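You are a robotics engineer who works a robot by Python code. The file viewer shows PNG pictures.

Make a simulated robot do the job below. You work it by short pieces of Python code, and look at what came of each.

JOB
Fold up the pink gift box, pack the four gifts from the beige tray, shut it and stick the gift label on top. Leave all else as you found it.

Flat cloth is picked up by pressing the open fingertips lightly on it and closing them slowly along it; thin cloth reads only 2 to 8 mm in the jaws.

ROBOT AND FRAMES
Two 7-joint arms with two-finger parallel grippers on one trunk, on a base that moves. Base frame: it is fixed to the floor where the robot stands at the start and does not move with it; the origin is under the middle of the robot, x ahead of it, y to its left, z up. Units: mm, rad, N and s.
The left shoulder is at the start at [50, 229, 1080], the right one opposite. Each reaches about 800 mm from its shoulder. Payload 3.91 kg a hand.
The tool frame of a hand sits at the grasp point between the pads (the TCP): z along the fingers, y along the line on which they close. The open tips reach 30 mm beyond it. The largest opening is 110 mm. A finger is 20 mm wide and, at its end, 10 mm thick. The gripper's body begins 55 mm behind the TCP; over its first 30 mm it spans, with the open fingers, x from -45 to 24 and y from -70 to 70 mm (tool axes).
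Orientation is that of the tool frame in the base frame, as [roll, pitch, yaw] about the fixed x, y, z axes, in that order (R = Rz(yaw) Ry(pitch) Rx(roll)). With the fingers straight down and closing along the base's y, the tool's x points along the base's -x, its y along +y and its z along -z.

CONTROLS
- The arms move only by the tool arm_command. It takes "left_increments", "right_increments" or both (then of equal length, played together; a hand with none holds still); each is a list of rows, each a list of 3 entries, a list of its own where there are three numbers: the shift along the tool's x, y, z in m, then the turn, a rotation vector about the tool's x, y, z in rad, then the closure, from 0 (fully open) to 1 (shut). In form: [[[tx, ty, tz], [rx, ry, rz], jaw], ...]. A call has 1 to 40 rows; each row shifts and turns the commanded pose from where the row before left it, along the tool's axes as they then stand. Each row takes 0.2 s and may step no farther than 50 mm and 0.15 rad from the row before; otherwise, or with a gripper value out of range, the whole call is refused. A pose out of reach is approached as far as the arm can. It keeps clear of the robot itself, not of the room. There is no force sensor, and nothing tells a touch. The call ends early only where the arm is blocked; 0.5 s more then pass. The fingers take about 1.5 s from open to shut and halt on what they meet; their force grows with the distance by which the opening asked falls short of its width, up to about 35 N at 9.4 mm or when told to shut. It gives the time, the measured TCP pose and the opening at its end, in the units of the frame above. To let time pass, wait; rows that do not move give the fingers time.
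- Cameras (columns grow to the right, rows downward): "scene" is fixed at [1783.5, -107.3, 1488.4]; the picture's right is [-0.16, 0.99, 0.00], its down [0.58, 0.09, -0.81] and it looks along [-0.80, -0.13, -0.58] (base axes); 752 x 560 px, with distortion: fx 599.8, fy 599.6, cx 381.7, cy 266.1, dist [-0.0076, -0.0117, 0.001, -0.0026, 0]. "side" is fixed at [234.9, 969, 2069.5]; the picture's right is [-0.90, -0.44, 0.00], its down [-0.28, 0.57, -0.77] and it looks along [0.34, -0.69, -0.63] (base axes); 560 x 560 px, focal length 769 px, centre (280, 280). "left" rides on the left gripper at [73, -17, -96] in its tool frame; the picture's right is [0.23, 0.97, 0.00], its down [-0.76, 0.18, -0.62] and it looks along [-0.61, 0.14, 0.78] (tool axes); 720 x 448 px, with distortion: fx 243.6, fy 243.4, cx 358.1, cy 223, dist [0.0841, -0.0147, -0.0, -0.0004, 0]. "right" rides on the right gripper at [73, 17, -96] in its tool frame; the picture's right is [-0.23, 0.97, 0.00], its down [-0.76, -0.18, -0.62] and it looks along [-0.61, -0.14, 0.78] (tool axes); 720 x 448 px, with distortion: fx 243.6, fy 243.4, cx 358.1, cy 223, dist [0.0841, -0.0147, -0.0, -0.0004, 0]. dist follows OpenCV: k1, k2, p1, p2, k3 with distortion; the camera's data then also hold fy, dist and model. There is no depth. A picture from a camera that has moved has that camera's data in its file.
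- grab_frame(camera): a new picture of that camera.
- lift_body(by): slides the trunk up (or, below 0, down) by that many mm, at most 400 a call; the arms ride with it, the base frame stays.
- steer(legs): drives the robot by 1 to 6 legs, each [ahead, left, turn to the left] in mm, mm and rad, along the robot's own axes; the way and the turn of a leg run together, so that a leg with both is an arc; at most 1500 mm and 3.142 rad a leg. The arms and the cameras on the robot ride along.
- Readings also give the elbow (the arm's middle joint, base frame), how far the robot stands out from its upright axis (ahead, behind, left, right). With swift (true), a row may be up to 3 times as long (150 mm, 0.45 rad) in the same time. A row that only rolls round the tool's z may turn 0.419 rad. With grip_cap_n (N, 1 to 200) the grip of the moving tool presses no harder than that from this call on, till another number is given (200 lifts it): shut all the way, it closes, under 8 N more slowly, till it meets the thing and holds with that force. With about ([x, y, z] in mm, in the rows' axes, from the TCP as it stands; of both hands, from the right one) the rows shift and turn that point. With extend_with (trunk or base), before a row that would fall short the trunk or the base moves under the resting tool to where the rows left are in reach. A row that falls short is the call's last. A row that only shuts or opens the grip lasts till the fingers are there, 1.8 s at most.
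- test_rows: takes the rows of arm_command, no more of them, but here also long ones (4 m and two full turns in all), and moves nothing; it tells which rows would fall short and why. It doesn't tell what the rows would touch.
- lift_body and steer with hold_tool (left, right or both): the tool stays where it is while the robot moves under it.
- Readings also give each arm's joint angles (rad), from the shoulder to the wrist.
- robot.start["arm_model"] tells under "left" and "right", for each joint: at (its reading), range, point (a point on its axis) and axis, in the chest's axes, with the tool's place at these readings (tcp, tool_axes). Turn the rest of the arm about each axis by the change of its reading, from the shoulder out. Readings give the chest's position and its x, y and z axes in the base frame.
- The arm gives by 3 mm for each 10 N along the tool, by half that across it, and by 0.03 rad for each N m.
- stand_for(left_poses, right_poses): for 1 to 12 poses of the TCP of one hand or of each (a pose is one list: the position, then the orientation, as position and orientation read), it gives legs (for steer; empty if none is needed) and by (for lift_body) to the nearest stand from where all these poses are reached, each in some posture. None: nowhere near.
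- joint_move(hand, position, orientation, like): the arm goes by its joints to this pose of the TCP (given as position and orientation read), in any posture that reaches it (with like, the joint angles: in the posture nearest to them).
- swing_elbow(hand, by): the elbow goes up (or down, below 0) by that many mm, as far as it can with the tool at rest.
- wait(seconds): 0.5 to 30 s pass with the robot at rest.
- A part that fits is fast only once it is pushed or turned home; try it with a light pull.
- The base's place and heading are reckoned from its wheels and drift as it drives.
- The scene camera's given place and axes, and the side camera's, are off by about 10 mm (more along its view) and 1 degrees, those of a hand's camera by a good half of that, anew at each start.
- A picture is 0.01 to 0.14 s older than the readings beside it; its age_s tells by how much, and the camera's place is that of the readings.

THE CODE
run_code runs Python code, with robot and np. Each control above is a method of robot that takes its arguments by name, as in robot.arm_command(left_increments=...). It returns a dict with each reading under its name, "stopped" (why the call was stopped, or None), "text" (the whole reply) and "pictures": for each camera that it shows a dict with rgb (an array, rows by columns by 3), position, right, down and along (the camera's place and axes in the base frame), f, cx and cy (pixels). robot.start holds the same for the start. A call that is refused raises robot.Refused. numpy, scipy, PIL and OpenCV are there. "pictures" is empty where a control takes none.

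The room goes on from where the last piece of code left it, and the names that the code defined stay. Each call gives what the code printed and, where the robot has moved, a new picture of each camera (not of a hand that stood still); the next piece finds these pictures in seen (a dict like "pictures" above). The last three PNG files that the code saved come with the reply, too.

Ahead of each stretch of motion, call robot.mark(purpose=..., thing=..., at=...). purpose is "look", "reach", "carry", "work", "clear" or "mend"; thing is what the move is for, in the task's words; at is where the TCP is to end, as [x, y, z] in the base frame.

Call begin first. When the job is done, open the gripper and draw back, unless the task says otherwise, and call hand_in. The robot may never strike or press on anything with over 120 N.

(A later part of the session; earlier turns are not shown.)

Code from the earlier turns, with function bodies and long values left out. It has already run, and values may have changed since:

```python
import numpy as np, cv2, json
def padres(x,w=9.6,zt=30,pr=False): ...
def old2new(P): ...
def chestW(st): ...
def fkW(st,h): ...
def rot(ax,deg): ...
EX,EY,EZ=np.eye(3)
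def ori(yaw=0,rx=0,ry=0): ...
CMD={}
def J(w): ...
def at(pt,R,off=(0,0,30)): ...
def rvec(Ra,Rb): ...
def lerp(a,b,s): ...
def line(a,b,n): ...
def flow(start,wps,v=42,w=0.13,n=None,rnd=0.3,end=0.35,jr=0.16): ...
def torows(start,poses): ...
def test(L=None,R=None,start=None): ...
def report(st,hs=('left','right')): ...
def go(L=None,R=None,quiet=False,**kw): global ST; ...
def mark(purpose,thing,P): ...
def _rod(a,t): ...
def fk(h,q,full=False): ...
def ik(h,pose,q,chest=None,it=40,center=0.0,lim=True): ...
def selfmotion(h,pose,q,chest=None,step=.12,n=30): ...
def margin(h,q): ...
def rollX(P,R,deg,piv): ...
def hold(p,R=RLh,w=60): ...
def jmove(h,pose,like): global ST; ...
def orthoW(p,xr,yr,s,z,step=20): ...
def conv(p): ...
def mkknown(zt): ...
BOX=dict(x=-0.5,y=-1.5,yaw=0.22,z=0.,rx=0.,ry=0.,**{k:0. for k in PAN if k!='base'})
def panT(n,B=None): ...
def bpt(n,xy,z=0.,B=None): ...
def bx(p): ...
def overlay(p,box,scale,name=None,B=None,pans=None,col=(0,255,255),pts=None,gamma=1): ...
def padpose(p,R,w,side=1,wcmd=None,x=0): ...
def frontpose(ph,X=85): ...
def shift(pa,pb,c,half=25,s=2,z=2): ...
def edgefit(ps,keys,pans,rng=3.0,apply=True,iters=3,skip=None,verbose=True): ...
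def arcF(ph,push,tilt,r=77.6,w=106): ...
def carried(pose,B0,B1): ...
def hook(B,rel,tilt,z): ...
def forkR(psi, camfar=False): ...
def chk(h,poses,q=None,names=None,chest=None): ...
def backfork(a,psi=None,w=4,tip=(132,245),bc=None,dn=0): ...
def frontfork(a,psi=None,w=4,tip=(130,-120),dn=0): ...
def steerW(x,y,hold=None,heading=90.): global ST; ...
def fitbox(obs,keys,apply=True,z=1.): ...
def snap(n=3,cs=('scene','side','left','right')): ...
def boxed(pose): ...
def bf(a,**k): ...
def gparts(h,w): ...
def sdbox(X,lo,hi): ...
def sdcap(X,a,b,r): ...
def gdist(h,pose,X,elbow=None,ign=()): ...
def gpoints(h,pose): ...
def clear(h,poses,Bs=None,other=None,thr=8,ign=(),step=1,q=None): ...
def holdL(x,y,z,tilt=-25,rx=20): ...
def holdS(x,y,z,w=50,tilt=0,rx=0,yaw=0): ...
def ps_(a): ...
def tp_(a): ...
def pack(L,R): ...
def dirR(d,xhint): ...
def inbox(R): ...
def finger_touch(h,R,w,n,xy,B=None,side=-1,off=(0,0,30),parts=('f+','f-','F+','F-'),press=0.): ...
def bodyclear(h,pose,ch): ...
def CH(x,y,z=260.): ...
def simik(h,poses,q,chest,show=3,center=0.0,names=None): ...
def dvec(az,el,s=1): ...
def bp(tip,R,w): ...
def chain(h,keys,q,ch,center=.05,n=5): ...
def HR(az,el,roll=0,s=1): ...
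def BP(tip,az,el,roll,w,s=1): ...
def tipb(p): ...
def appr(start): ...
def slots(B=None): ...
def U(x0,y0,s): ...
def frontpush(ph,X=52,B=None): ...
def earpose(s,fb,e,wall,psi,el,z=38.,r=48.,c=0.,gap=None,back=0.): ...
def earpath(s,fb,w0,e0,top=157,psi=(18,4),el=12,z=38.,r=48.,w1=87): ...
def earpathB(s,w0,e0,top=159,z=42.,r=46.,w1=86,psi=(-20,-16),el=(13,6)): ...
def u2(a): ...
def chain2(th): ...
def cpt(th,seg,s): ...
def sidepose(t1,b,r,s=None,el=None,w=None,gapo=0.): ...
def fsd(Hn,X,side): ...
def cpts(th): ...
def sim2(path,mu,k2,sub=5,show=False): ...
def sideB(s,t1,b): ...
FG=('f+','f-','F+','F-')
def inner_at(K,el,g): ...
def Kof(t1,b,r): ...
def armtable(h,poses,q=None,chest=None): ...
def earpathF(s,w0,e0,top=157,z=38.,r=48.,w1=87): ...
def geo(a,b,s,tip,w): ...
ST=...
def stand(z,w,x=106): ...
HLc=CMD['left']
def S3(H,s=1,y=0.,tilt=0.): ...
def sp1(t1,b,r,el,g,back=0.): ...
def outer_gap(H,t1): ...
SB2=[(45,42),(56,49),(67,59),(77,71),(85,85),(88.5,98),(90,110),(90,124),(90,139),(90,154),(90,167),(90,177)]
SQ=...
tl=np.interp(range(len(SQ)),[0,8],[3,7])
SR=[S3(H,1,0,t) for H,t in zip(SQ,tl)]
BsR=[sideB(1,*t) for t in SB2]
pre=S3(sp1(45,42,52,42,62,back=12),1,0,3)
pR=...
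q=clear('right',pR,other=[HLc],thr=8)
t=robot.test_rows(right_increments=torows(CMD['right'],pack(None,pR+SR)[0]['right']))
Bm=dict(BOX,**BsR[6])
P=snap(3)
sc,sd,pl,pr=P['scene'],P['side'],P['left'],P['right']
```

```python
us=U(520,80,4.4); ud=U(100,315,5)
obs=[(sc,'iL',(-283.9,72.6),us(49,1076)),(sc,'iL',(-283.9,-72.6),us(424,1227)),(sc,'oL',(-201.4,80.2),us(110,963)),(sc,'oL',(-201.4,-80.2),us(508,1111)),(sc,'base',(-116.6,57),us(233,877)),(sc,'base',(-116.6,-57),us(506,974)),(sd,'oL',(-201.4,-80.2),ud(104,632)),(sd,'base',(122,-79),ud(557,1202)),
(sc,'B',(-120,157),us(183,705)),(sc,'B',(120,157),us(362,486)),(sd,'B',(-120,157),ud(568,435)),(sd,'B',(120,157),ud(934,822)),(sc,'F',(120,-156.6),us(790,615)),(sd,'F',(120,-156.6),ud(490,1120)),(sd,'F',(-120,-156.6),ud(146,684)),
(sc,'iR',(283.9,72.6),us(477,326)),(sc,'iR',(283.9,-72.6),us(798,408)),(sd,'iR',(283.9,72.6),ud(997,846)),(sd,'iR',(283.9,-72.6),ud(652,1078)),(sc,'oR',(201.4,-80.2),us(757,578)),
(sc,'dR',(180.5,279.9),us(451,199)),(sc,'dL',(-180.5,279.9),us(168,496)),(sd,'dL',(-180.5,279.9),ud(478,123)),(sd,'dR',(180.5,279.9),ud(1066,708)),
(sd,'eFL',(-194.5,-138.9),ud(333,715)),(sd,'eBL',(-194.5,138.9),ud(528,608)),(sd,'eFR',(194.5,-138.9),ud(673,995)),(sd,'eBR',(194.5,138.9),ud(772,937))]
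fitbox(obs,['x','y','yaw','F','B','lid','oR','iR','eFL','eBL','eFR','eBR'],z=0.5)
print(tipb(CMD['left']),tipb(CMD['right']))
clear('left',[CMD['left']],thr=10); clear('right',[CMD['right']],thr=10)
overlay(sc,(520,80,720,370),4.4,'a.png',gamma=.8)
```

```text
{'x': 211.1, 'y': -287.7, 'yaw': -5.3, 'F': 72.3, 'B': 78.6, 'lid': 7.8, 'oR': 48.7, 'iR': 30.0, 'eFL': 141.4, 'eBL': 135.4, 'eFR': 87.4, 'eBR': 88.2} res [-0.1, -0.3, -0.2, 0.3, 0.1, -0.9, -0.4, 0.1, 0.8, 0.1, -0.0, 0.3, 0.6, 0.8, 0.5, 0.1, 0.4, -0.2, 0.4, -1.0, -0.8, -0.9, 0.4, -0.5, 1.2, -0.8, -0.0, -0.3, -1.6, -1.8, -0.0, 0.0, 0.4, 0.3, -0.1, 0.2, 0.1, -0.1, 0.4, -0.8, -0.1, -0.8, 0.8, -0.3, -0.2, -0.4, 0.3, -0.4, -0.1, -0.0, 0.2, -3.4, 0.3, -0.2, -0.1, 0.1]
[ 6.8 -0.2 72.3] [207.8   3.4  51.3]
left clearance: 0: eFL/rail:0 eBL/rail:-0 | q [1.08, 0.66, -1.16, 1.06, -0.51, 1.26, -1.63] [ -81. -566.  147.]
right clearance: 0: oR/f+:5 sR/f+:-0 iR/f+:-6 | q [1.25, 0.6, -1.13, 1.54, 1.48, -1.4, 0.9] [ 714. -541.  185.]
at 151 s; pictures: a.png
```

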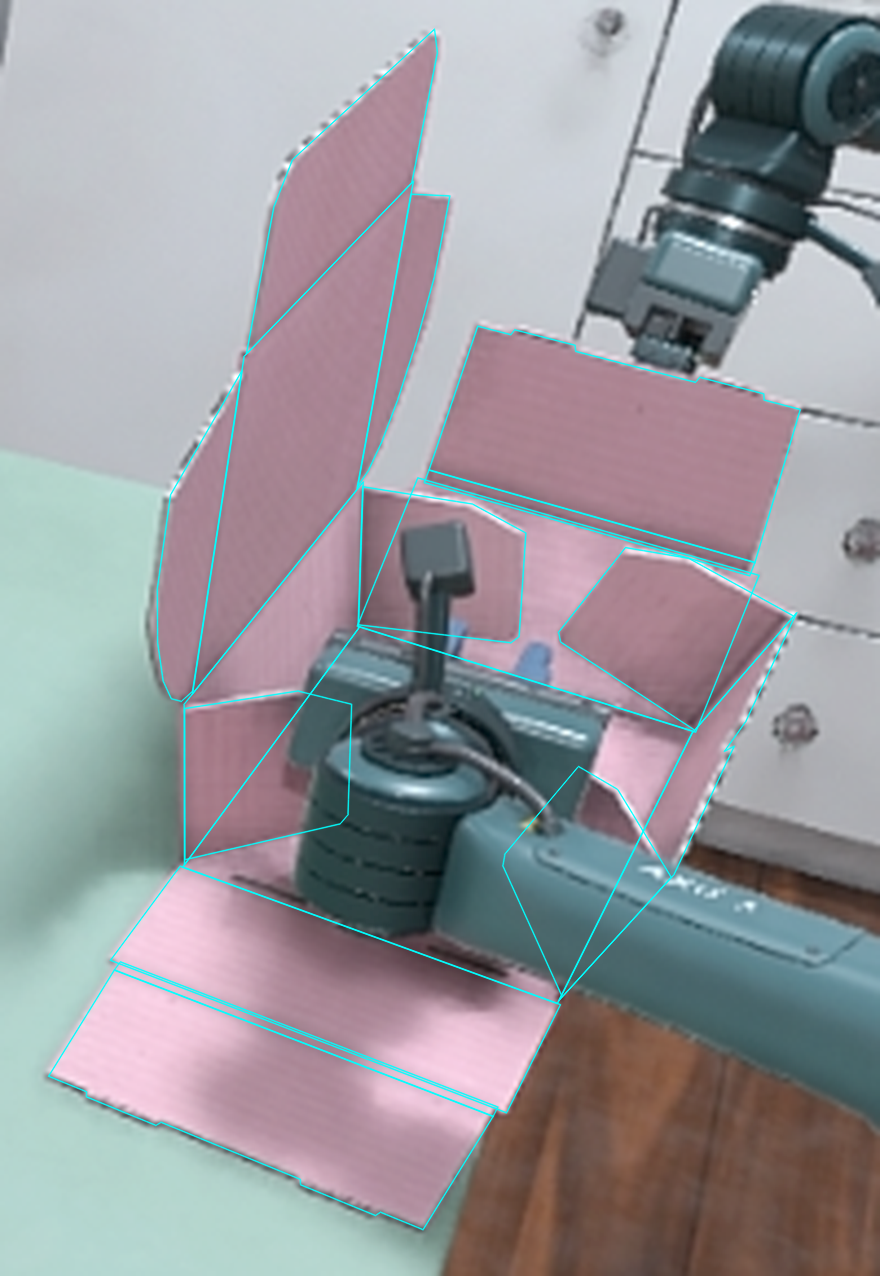

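```python
Bn={'eFL':88,'eBL':88,'oR':45.3,'iR':34}
def stand(z,w,x=104,y=0): return BP((x,y,z),2,9,0,w,-1)
a_=CMD['left']; up=[a_[0]+[-3,0,12],a_[1],a_[2]]; up2=[a_[0]+[-10,1,28],a_[1],a_[2]]
pL=[lerp(a_,up,.5),up,lerp(up,up2,.5),up2]+flow(up2,[stand(104,60,55),stand(103,84,104)],v=36,end=.4)
pre=S3(sp1(45,42,52,42,62,back=17),1,0,3); b_=CMD['right']; o1=[b_[0]+[14,-1,3],b_[1],b_[2]]
pR=line(b_,o1,3)+flow(o1,[pre],n=len(pL)-3)
print(len(pL),len(pR),tipb(pre))
clear('left',pL[4:],Bs=[Bn]*20,thr=6); clear('right',pR[2:],Bs=[Bn]*20,thr=6); test(pL,pR)
mark('mend','pink gift box: get back over the left ears after the box slid',pL[-1][0])
go(pL,pR); BOX.update(Bn)
P=snap(3); sc,sd,pl,pr=P['scene'],P['side'],P['left'],P['right']
overlay(pl,(130,0,640,300),2.7,'a.png',pans=['F','eFL','base','B','eBL','eFR','eBR'],pts=slots())
overlay(sc,(520,80,720,370),4.4,'b.png',gamma=.8,pts=slots())
overlay(sd,(100,315,350,560),5,'c.png',gamma=.8,pts=slots())
```

```text
9 9 [227.4   0.   82.3]
left clearance: 0: eFL/motor:-0 eBL/motor:3 | q [1.18, 0.71, -1.14, 0.76, -0.48, 1.6, -1.68] [ -93. -563.  174.]
right clearance: 0: iR/f+:2; 1: iR/f+:4 | q [1.07, 0.75, -0.92, 1.53, 1.8, -1.25, 0.67] [ 752. -580.  158.]
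TEST 9 rows: every row is in reach
NOTE [] {"left joints allow a turn about the tool's z of": [1.396, -4.887], "right joints allow a turn about the tool's z of": [2.443, -3.665]}
left tcp [  78.1 -275.4  109.5] err [0.  0.9 1.1] fk-err [-0.9 -0.2  0.9] rot [-0.3  0.1  0.3] w 83.9 q [1.17, 0.71, -1.11, 0.77, -0.5, 1.6, -1.66] elb [ -93. -562.  172.]
right tcp [ 460.5 -311.5  105.4] err [0.9 0.3 2.3] fk-err [ 0.4 -1.8  0.6] rot [-0.1 -0.   0.1] w 60.7 q [1.08, 0.75, -0.93, 1.54, 1.8, -1.25, 0.67] elb [ 754. -580.  160.]
t 153.5 chest [ 323.9 -845.5  261.2] stopped None
at 154 s; pictures: scene, right, left, side, a.png, b.png, c.png
```

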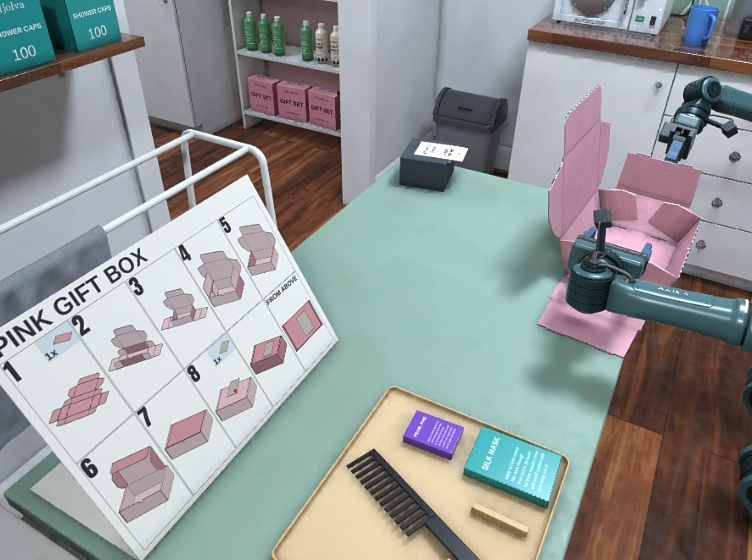

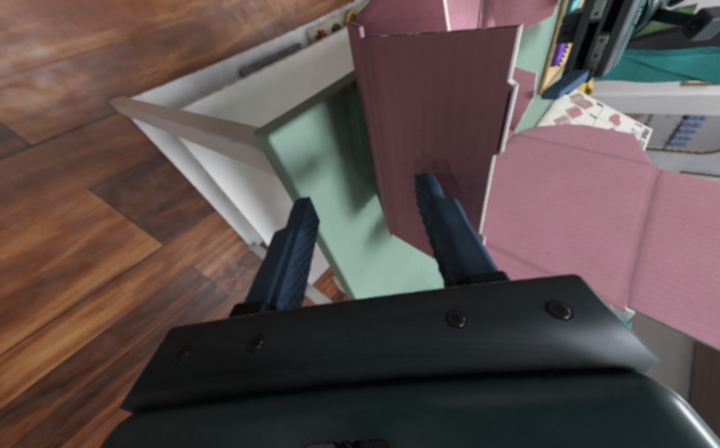

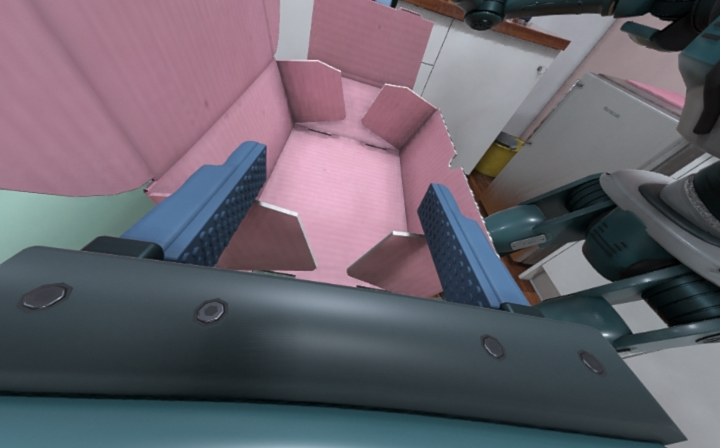

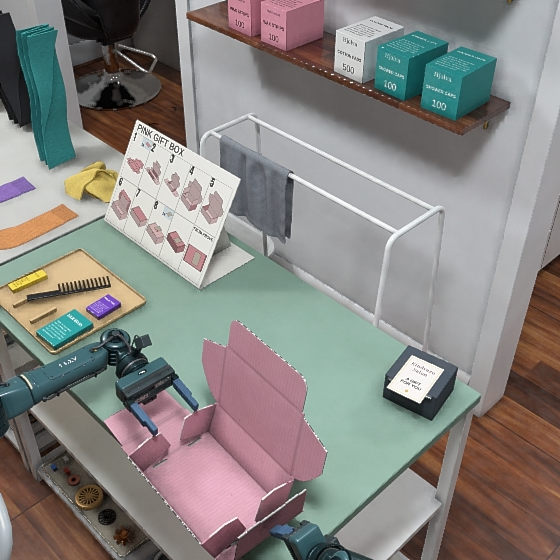

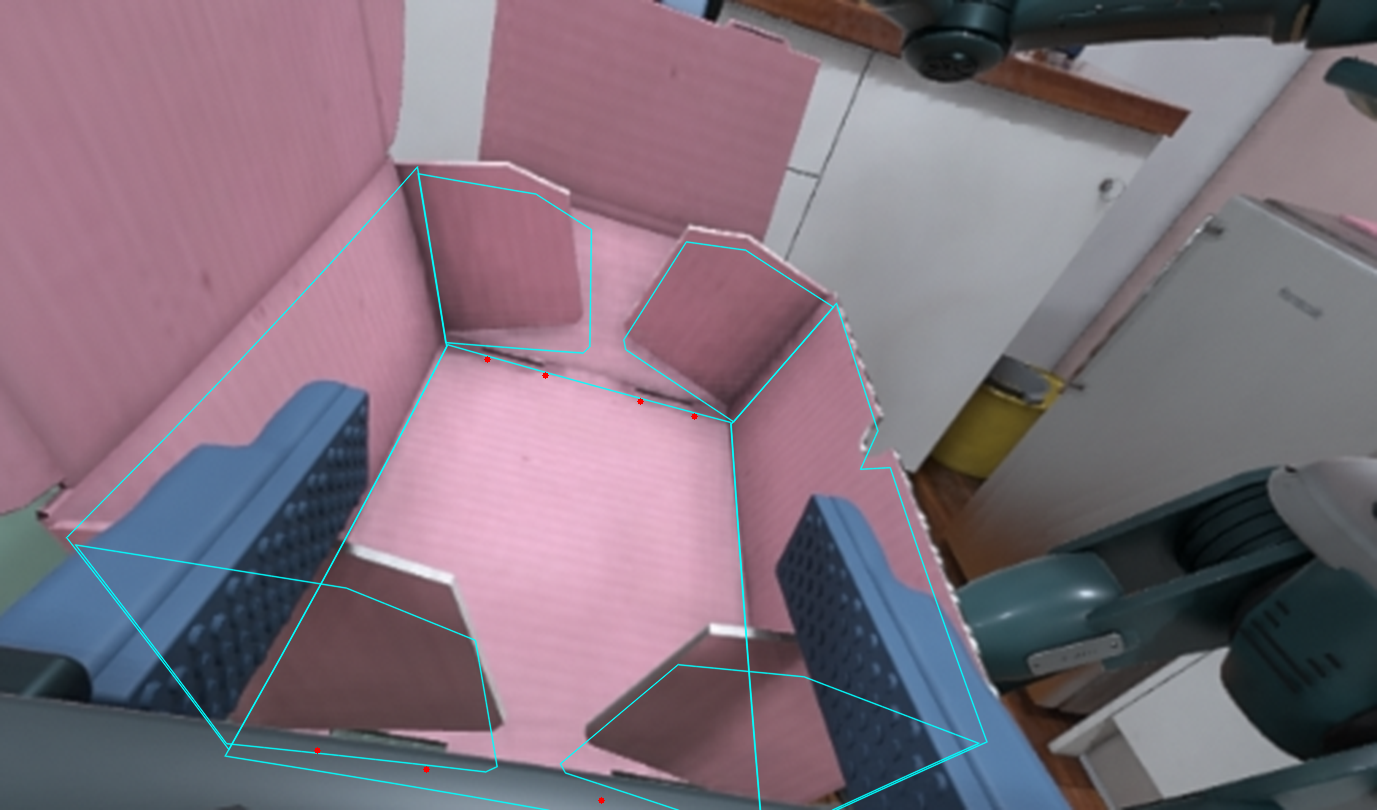

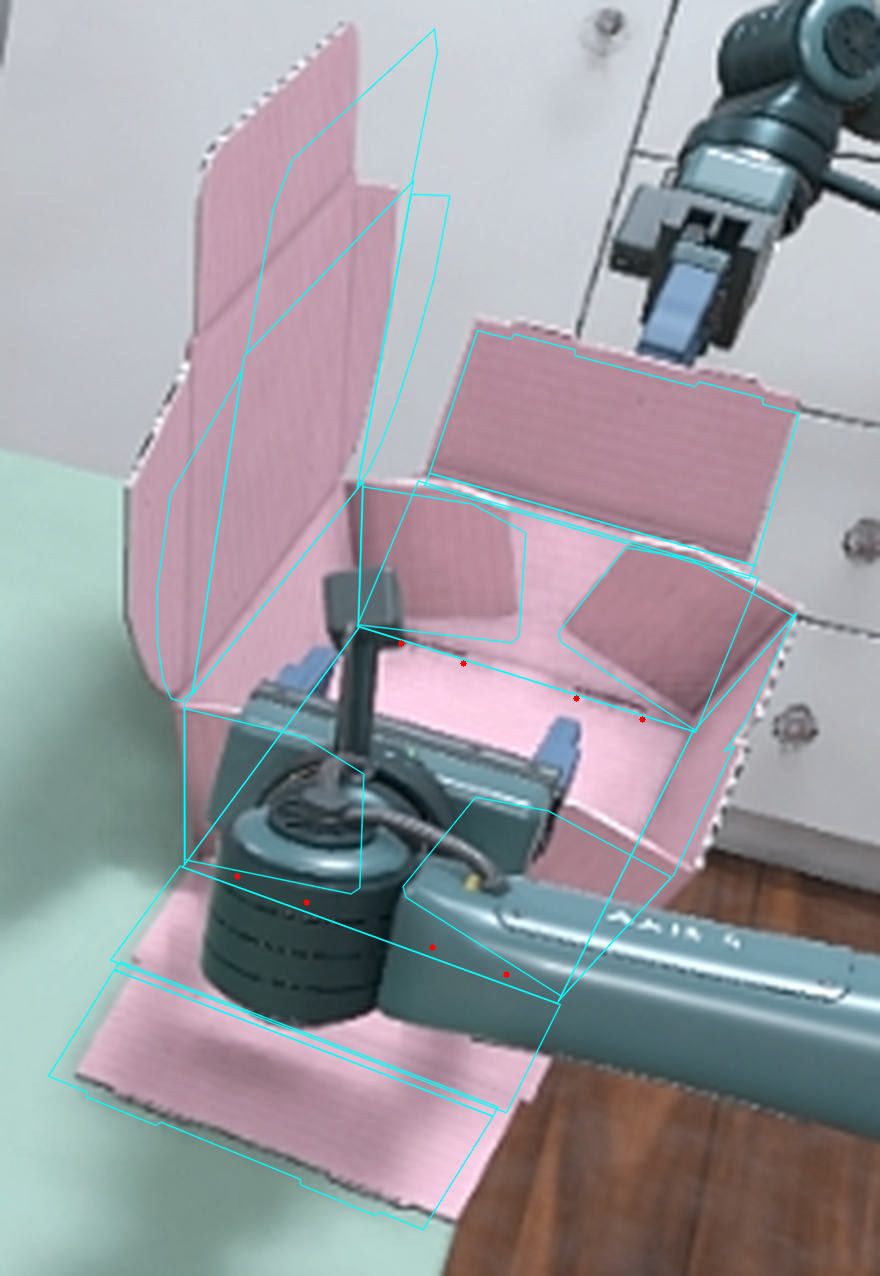

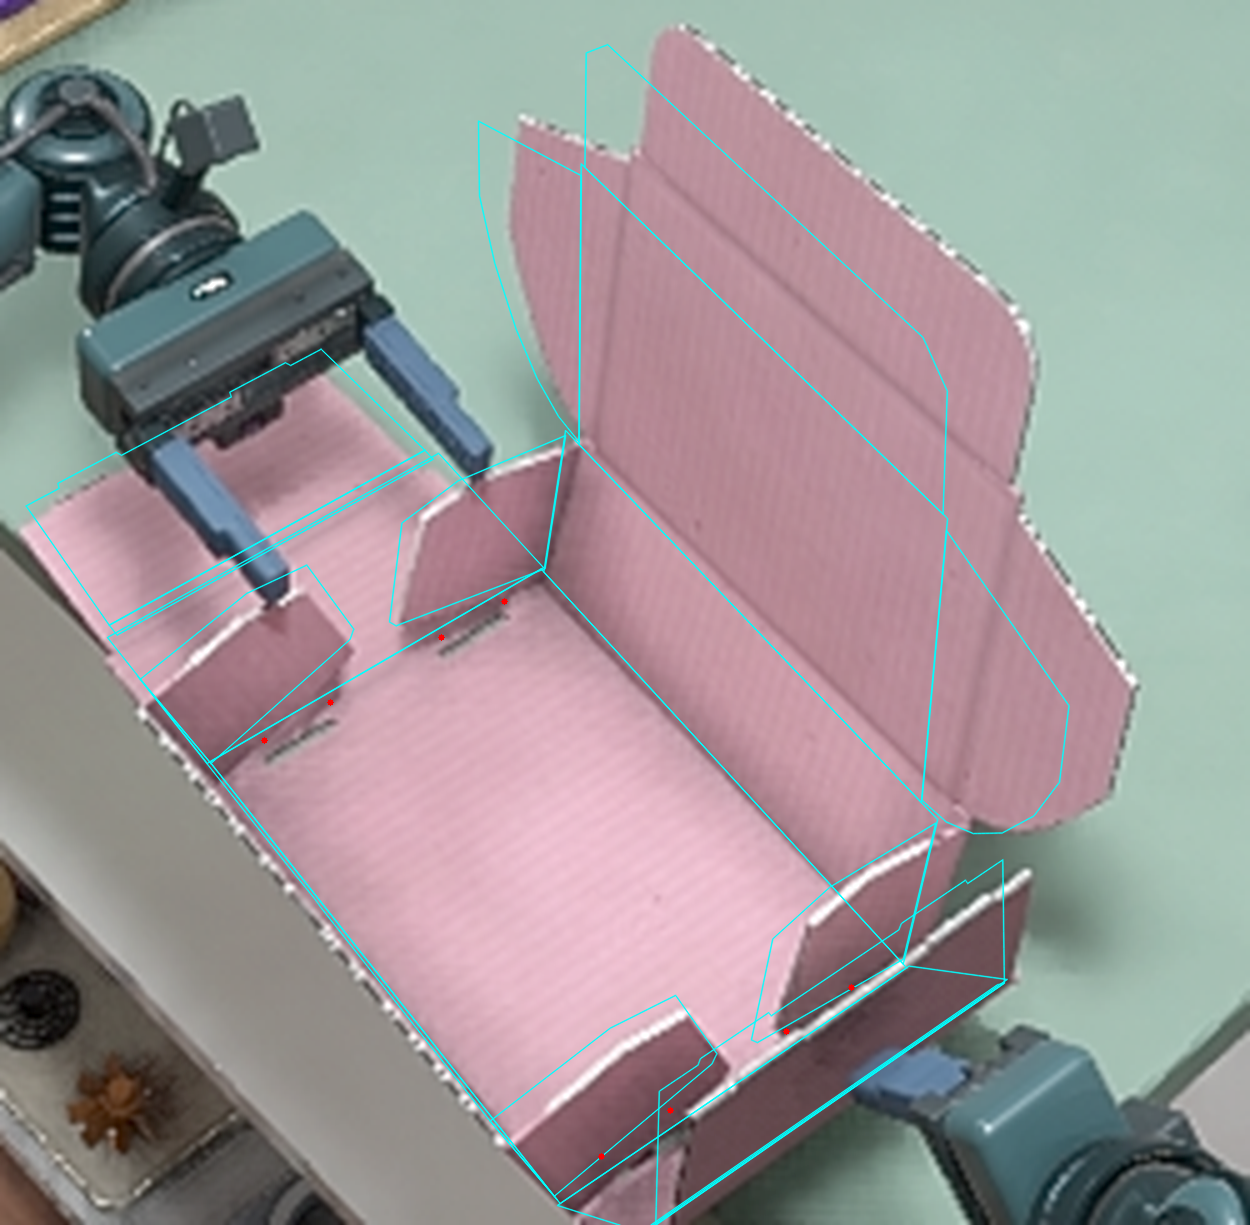

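```python
ul=U(130,0,2.7)
obs=[(sc,'iL',(-283.9,72.6),us(76,1074)),(sc,'iL',(-283.9,-72.6),us(456,1219)),(sd,'base',(-116.6,57),ud(508,615)),(sd,'base',(-116.6,26.5),ud(440,654)),(sd,'base',(-116.6,-26.5),ud(334,720)),(sd,'base',(-116.6,-57),ud(266,759)),(sc,'base',(116.6,-57),us(644,708)),(sc,'base',(116.6,26.5),us(466,655)),
(sc,'B',(120,157),us(344,480)),(sd,'B',(120,157),ud(967,815)),(sd,'B',(-120,157),ud(587,440)),(sd,'F',(120,-156.6),ud(502,1142)),(sd,'F',(-120,-156.6),ud(142,711)),(sc,'F',(-120,-156.6),us(698,864)),
(sc,'iR',(283.9,72.6),us(476,320)),(sd,'iR',(283.9,72.6),ud(1029,873)),(sd,'iR',(283.9,-72.6),ud(691,1114)),(sd,'oR',(201.4,80.2),ud(1015,982)),
(sc,'dR',(180.5,279.9),us(398,189)),(sc,'dL',(-180.5,279.9),us(130,487)),(sd,'dL',(-180.5,279.9),ud(523,118)),(sd,'dR',(180.5,279.9),ud(1135,683)),
(sd,'eFL',(-194.5,-138.9),ud(301,588)),(sd,'eBL',(-194.5,138.9),ud(422,517)),(sd,'eFR',(194.5,-138.9),ud(683,1013)),(sd,'eBR',(194.5,138.9),ud(811,921))]
fitbox(obs,['x','y','yaw','F','B','lid','oR','iR','eFL','eBL','eFR','eBR'],z=0.5)
oL=[(pl,'eBL',(-170,151),ul(352,548)),(pl,'eBL',(-194.5,138.9),ul(451,579)),(pl,'eFL',(-194.5,-138.9),ul(711,629)),(pl,'base',(-116.6,26.5),ul(446,745)),(pl,'base',(-116.6,-26.5),ul(612,773)),(pl,'eBR',(170,151),ul(508,163)),(pl,'eFR',(170,-151),ul(747,235)),(pl,'base',(116.6,57),ul(484,350)),(pl,'base',(116.6,-57),ul(692,404)),(pl,'eBL',(-193,83),ul(503,724)),(pl,'eFL',(-193,-83),ul(587,735))]
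fitbox(oL,['x','y','z'],apply=False,z=0); fitbox(oL,['x','y','yaw','F','B','eFL','eBL'],apply=False,z=0)
Rb,tb=panT('base')
for n,xy in(('eFL',(-170,-151)),('eBL',(-170,151))): print(n,(Rb.T@(bpt(n,xy,0)-tb)).round(1))
print(tipb(CMD['left']),tipb(CMD['right']))
```

```text
{'x': 219.1, 'y': -290.1, 'yaw': -3.9, 'F': 70.0, 'B': 71.0, 'lid': 9.1, 'oR': 46.7, 'iR': 28.2, 'eFL': 88.5, 'eBL': 88.1, 'eFR': 87.2, 'eBR': 88.1} res [-0.1, 0.0, -0.4, 0.6, -0.8, 0.5, 0.5, 0.2, -0.3, 0.5, 0.3, 0.7, -0.0, 0.5, -0.2, 0.3, -0.2, -1.1, 0.5, 0.7, -0.7, -0.6, 0.3, 0.6, -1.3, -1.4, -0.0, 1.1, 0.5, -0.2, -0.2, 0.1, -0.0, -0.0, 1.0, -0.2, -0.4, -0.4, 0.1, -0.2, -0.3, -0.2, 0.0, 0.4, 0.3, -0.2, 0.3, -0.3, 0.4, -0.3, -0.2, 0.2]
{'x': 219.5, 'y': -289.1, 'z': 0.8} res [-12.6, -4.3, 1.4, 0.1, 0.1, -0.6, -0.6, 0.8, 0.7, 0.8, 0.6, 0.8, 0.3, 0.8, 0.7, 0.6, -0.8, 0.4, 0.4, -0.1, -0.9, -0.5]
{'x': 221.1, 'y': -288.8, 'yaw': -3.7, 'F': 69.7, 'B': 71.1, 'eFL': 87.4, 'eBL': 87.4} res [-11.5, -3.7, 1.7, 0.8, 0.4, 0.1, -0.2, -0.1, 0.6, -0.4, 0.1, 1.3, -0.4, 1.0, 0.2, 0.7, -1.5, 0.3, 0.5, 0.0, -0.7, -0.2]
eFL [-120.8  -56.2   84.9]
eBL [-121.2   54.7   84.5]
[-112.1    4.3  103. ] [219.2  -3.6  82.3]
at 154 s; pictures: none, as the robot has not moved
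```

```python
BOX.update(x=219.4,y=-289.6)
pL=[stand(z,w,x,-.5) for z,w,x in((100,97,108),(94,100,105),(89,100,105),(86.6,100,105),(84.1,88,105),(81.5,77,105),(78.7,66,105),(76,56,105),(73.1,48,105),(71,42,105),(70,42,105))]
test(pL,None)
mark('work','pink gift box: press the left ears down to hold both walls upright',pL[-1][0])
go(pL,None)
P=snap(2); sc,sd,pl,pr=P['scene'],P['side'],P['left'],P['right']
BOX.update(F=90.5,B=90.5)
overlay(pl,(130,0,640,300),2.7,'a.png',pans=['F','eFL','base','B','eBL','eFR','eBR'],pts=slots())
overlay(sd,(100,315,350,560),5,'c.png',gamma=.8,pts=slots())
```

```text
TEST 11 rows: every row is in reach
NOTE [] {"left joints allow a turn about the tool's z of": [1.396, -5.061]}
left tcp [  84.  -281.1   83.1] err [-1.   0.8  7.7] fk-err [-1.7  0.2  6.5] rot [ 0.4 -0.7  0.1] w 42.1 q [1.12, 0.72, -1.14, 0.79, -0.47, 1.55, -1.73] elb [ -92. -571.  160.]
t 155.8 chest [ 324.  -846.5  261.8] stopped None
at 156 s; pictures: scene, left, side, a.png, c.png
```

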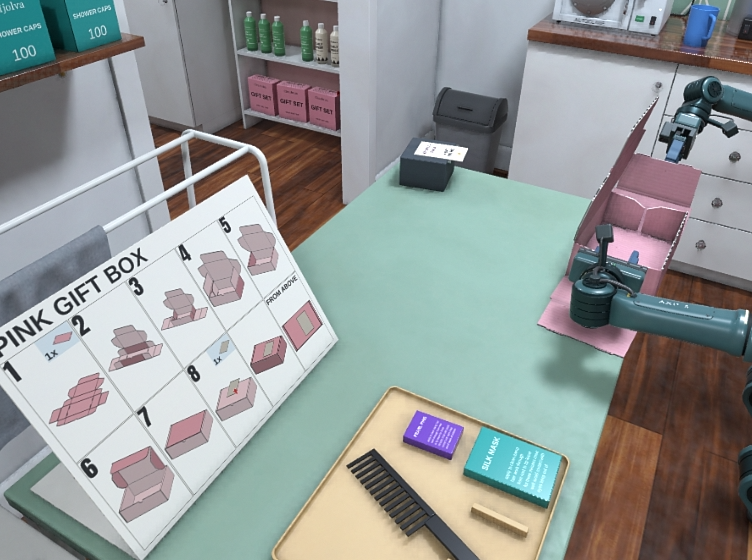

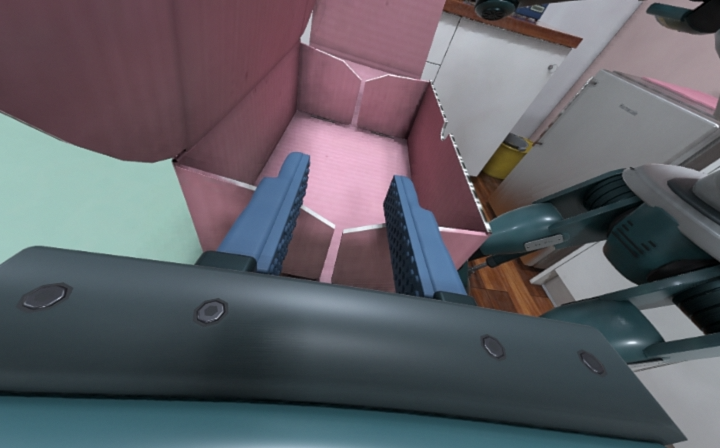

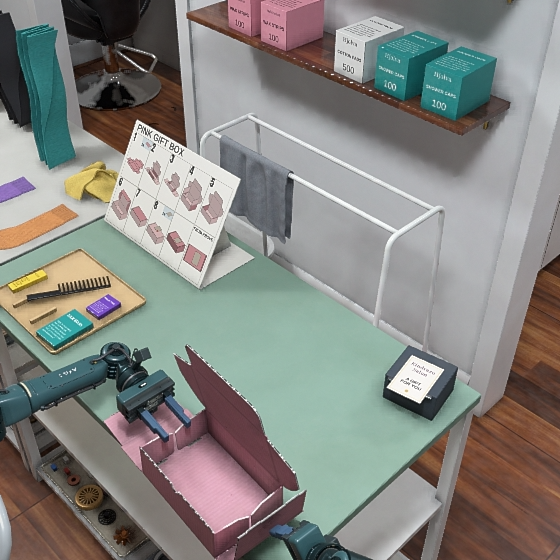

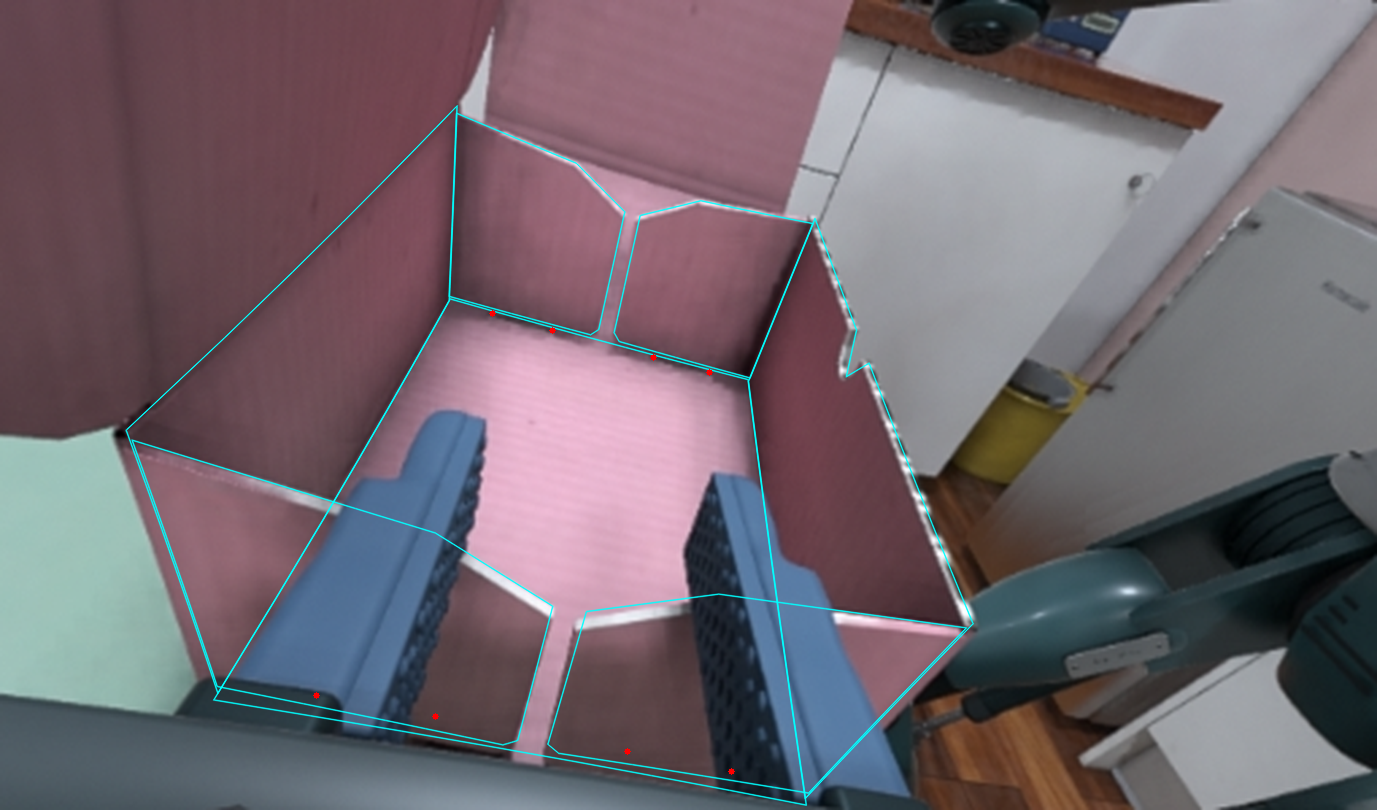

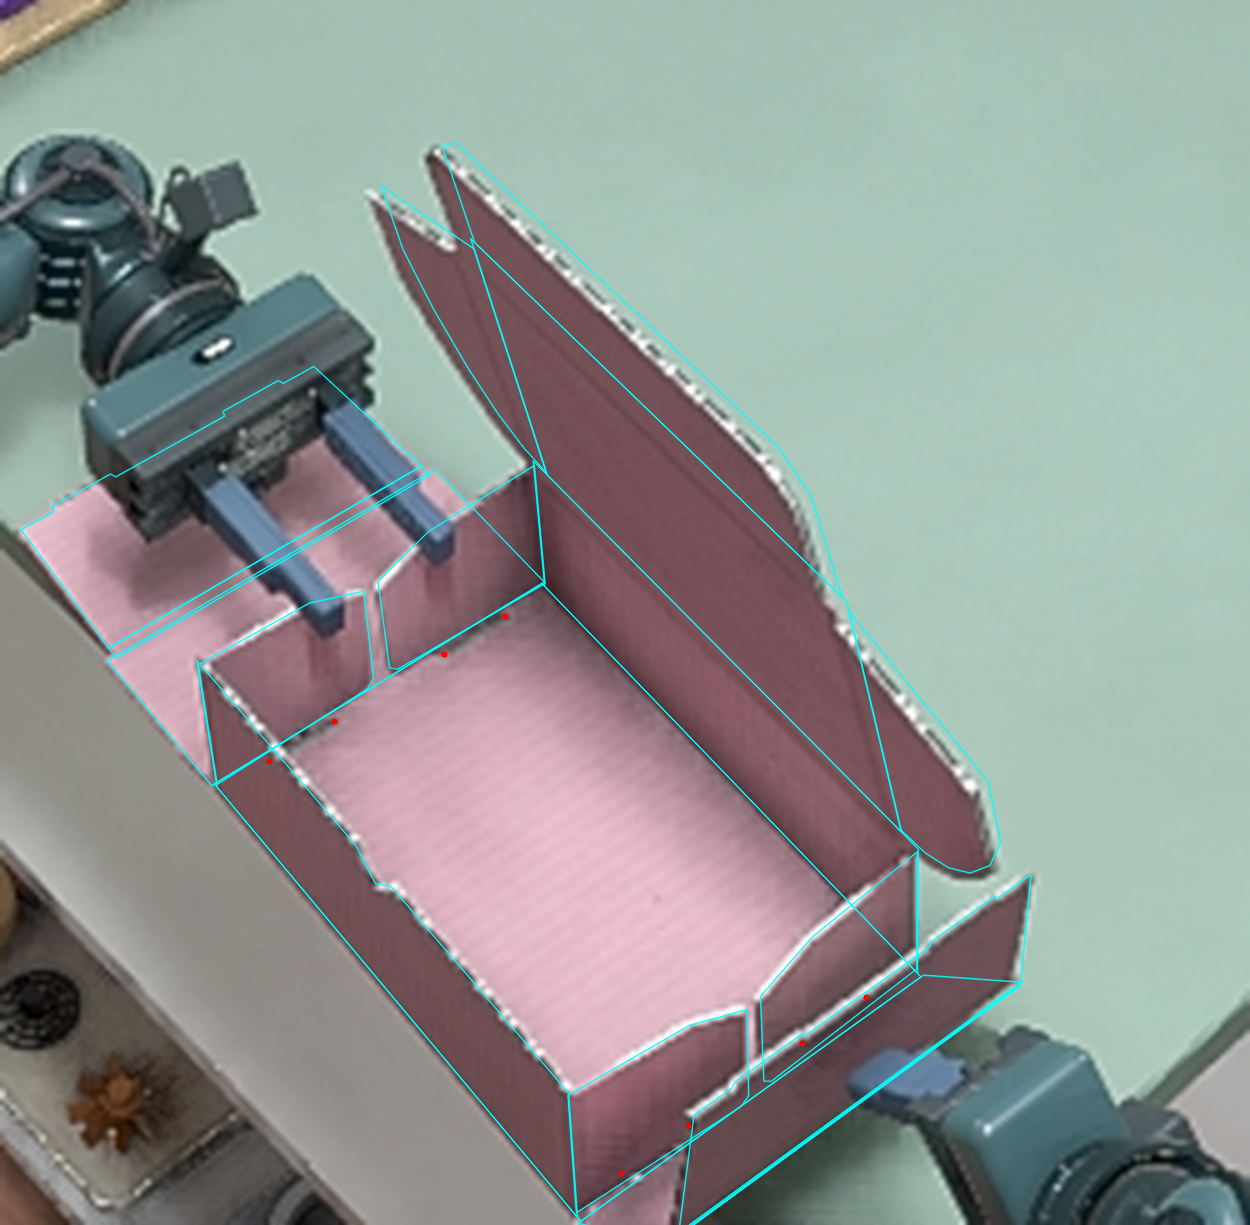

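```python
BOX.update(F=90.7,B=90.7,lid=11.); HLc=CMD['left']
SB2=[(47,37),(57,46),(67,57),(77,70),(85,84),(88.5,97),(90,110),(90,124),(90,139),(90,154),(90,167),(90,177)]
SQ=[sp1(47,37,56,42,63),sp1(57,46,56,44,64),sp1(67,57,56,46,66),sp1(77,70,49,49,68),sp1(85,84,49,53,70),sp1(88.5,97,50,58,67),sp1(90,110,52,65,62.5),sp1(90,124,54,73,54.5),np.array([100.6,35,81,45.5]),np.array([106.2,27,87,34.]),np.array([112.2,22,89.5,22.]),np.array([117.4,20,90,11.5])]
print([(H.round().tolist(),outer_gap(H,t[0])[0]) for H,t in zip(SQ,SB2)])
tl=np.interp(range(len(SQ)),[0,8],[3,8]); SR=[S3(H,1,0,t) for H,t in zip(SQ,tl)]; BsR=[sideB(1,*t) for t in SB2]
clear('right',SR,Bs=BsR,other=[HLc],thr=8,ign={k:FG for k in('oR','iR','sR','eFR','eBR')})
test(None,SR)
mark('work','pink gift box: fold the right side wall up and over the ears',SR[-1][0])
go(None,[SR[0],lerp(SR[0],SR[1],.45)]+SR[1:4]); report(ST,['left'])
P=snap(2); pl=P['left']; pr=P['right']
Bm=dict(BOX,**BsR[3])
overlay(pr,(180,0,620,320),3,'a.png',B=Bm,pans=['oR','sR','iR','F','base'],gamma=.8)
overlay(pl,(130,0,640,300),2.7,'b.png',B=Bm,pans=['iR','base','F','eFL','eBL'],gamma=.8)
```

```text
[([212.0, 88.0, 42.0, 63.0], np.float64(35.7)), ([183.0, 97.0, 44.0, 64.0], np.float64(28.0)), ([152.0, 96.0, 46.0, 66.0], np.float64(19.5)), ([122.0, 87.0, 49.0, 68.0], np.float64(9.5)), ([105.0, 72.0, 53.0, 70.0], np.float64(5.3)), ([98.0, 61.0, 58.0, 67.0], np.float64(2.0)), ([96.0, 52.0, 65.0, 62.0], np.float64(1.0)), ([97.0, 44.0, 73.0, 54.0], np.float64(-0.1)), ([101.0, 35.0, 81.0, 46.0], np.float64(-0.0)), ([106.0, 27.0, 87.0, 34.0], np.float64(0.1)), ([112.0, 22.0, 90.0, 22.0], np.float64(0.1)), ([117.0, 20.0, 90.0, 12.0], np.float64(0.1))]
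right clearance: ok | q [1.44, 0.17, -1.44, 1.25, 1.29, -1.57, 1.13] [ 587. -490.  223.]
TEST 12 rows: every row is in reach
NOTE [] {"right joints allow a turn about the tool's z of": [2.094, -3.84]}
right tcp [ 363.3 -302.7  112.7] err [ 2.4 -1.4  2.1] fk-err [ 3.1 -0.8  2.2] rot [-0.2  0.1  0.2] w 65.1 q [1.24, 0.52, -1.07, 1.48, 1.62, -1.24, 0.87] elb [ 690. -528.  177.]
t 157.3 chest [ 324.6 -844.   259.6] stopped None
left tcp [  84.2 -280.9   74.7] err [-0.8  1.  -0.7] fk-err [-1.6  1.8 -0.2] rot [-0.5 -0.  -0.1] w 42.5 q [1.12, 0.72, -1.15, 0.79, -0.48, 1.55, -1.72] elb [ -94. -571.  157.]
t 157.3 chest [ 324.6 -844.   259.6] stopped None
at 157 s; pictures: scene, right, left, side, a.png, b.png
```

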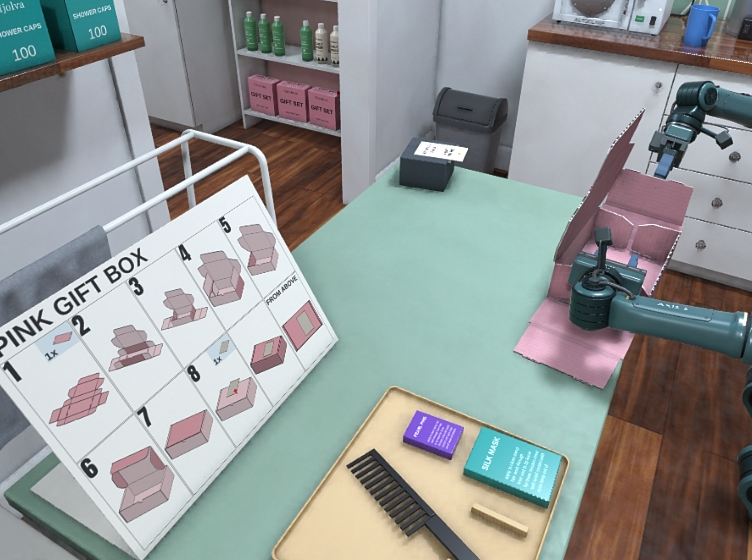

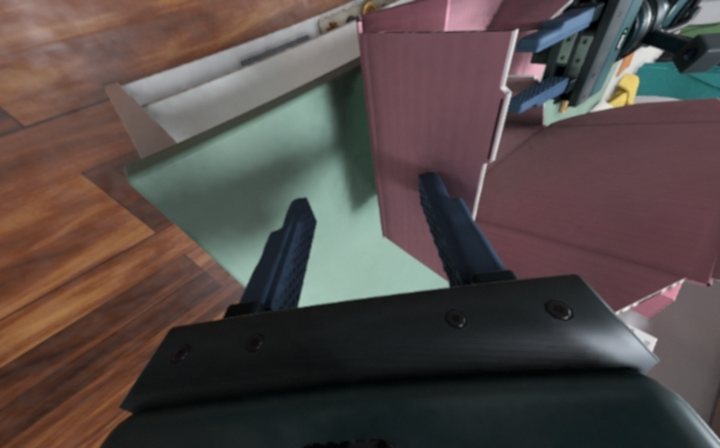

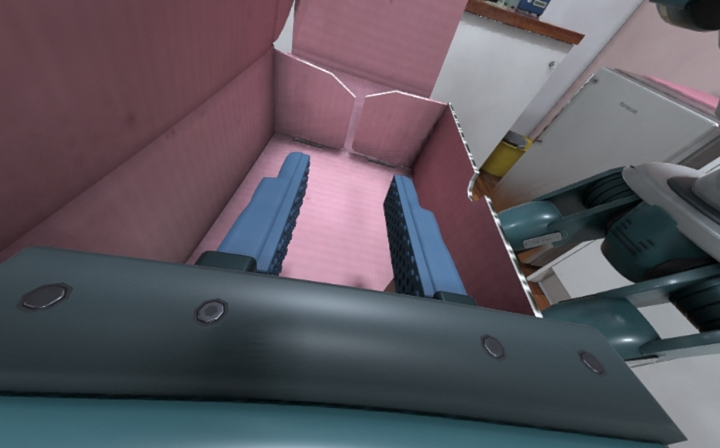

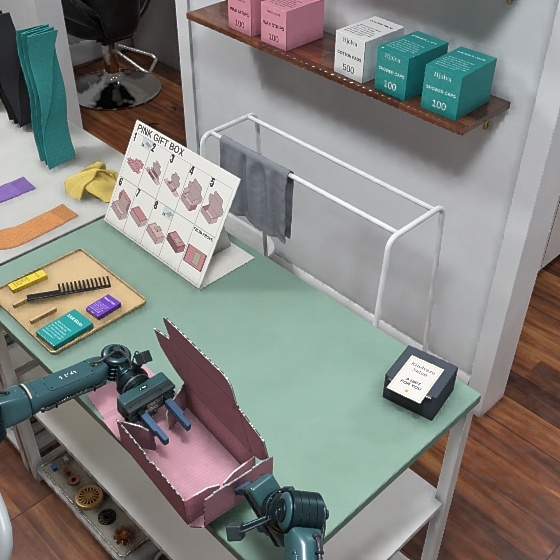

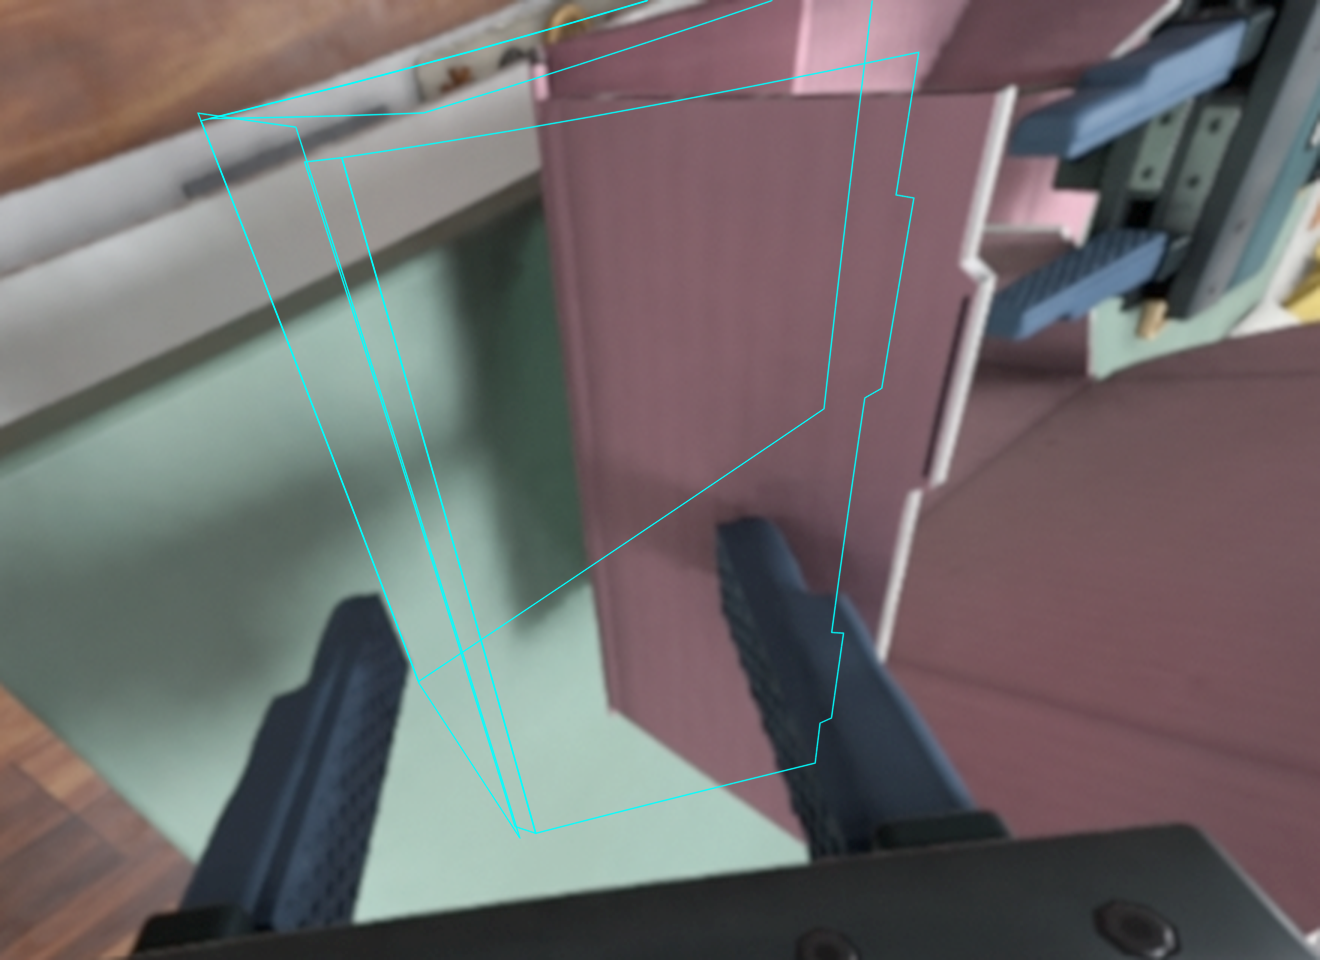

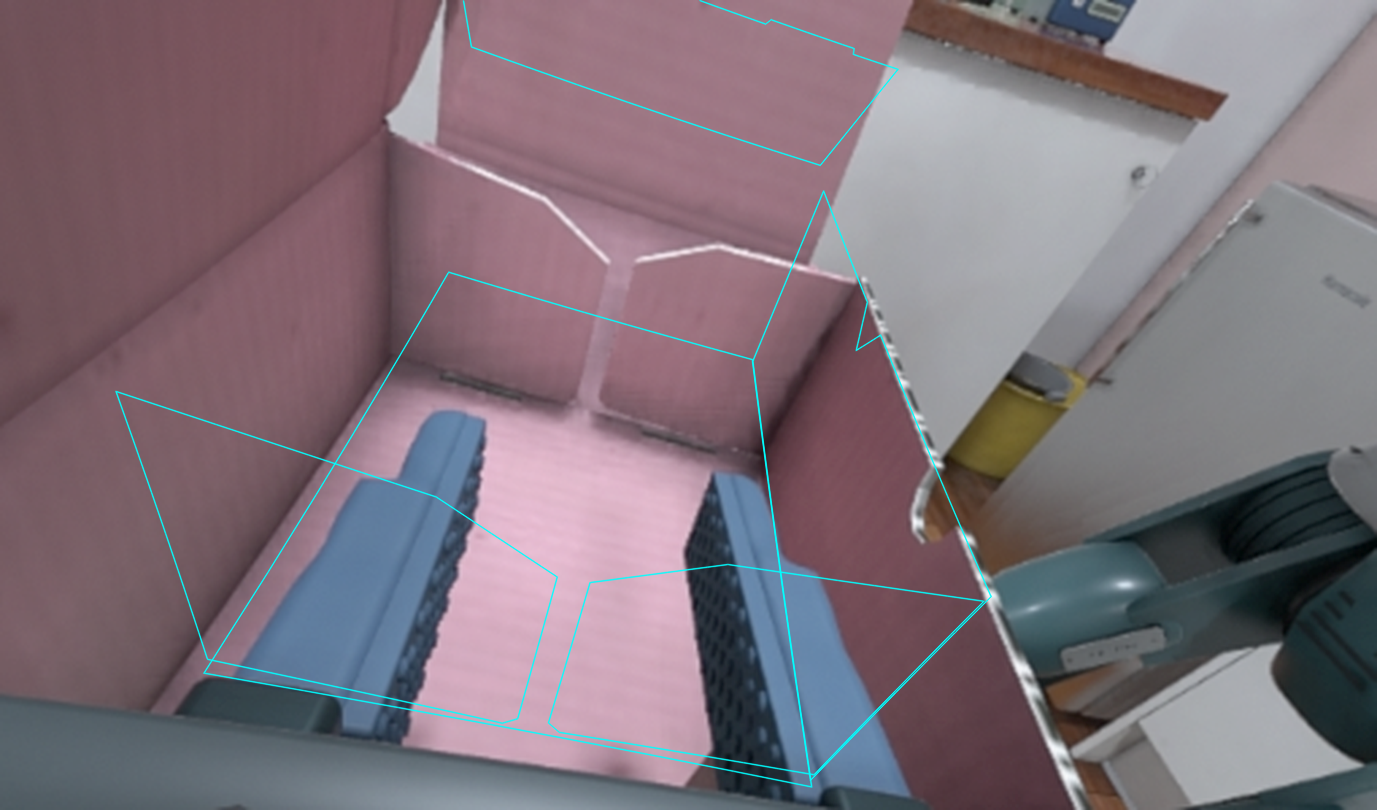

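```python
P=snap(4); sc,sd,pl,pr=P['scene'],P['side'],P['left'],P['right']
overlay(sc,(505,100,705,400),4.2,'a.png',pans=[],gamma=.7)
overlay(sd,(80,310,300,535),6,'b.png',pans=[],gamma=.7)
overlay(pr,(430,0,660,150),6,'c.png',pans=[],gamma=.7)
```

```text
at 157 s; pictures: a.png, b.png, c.png
```

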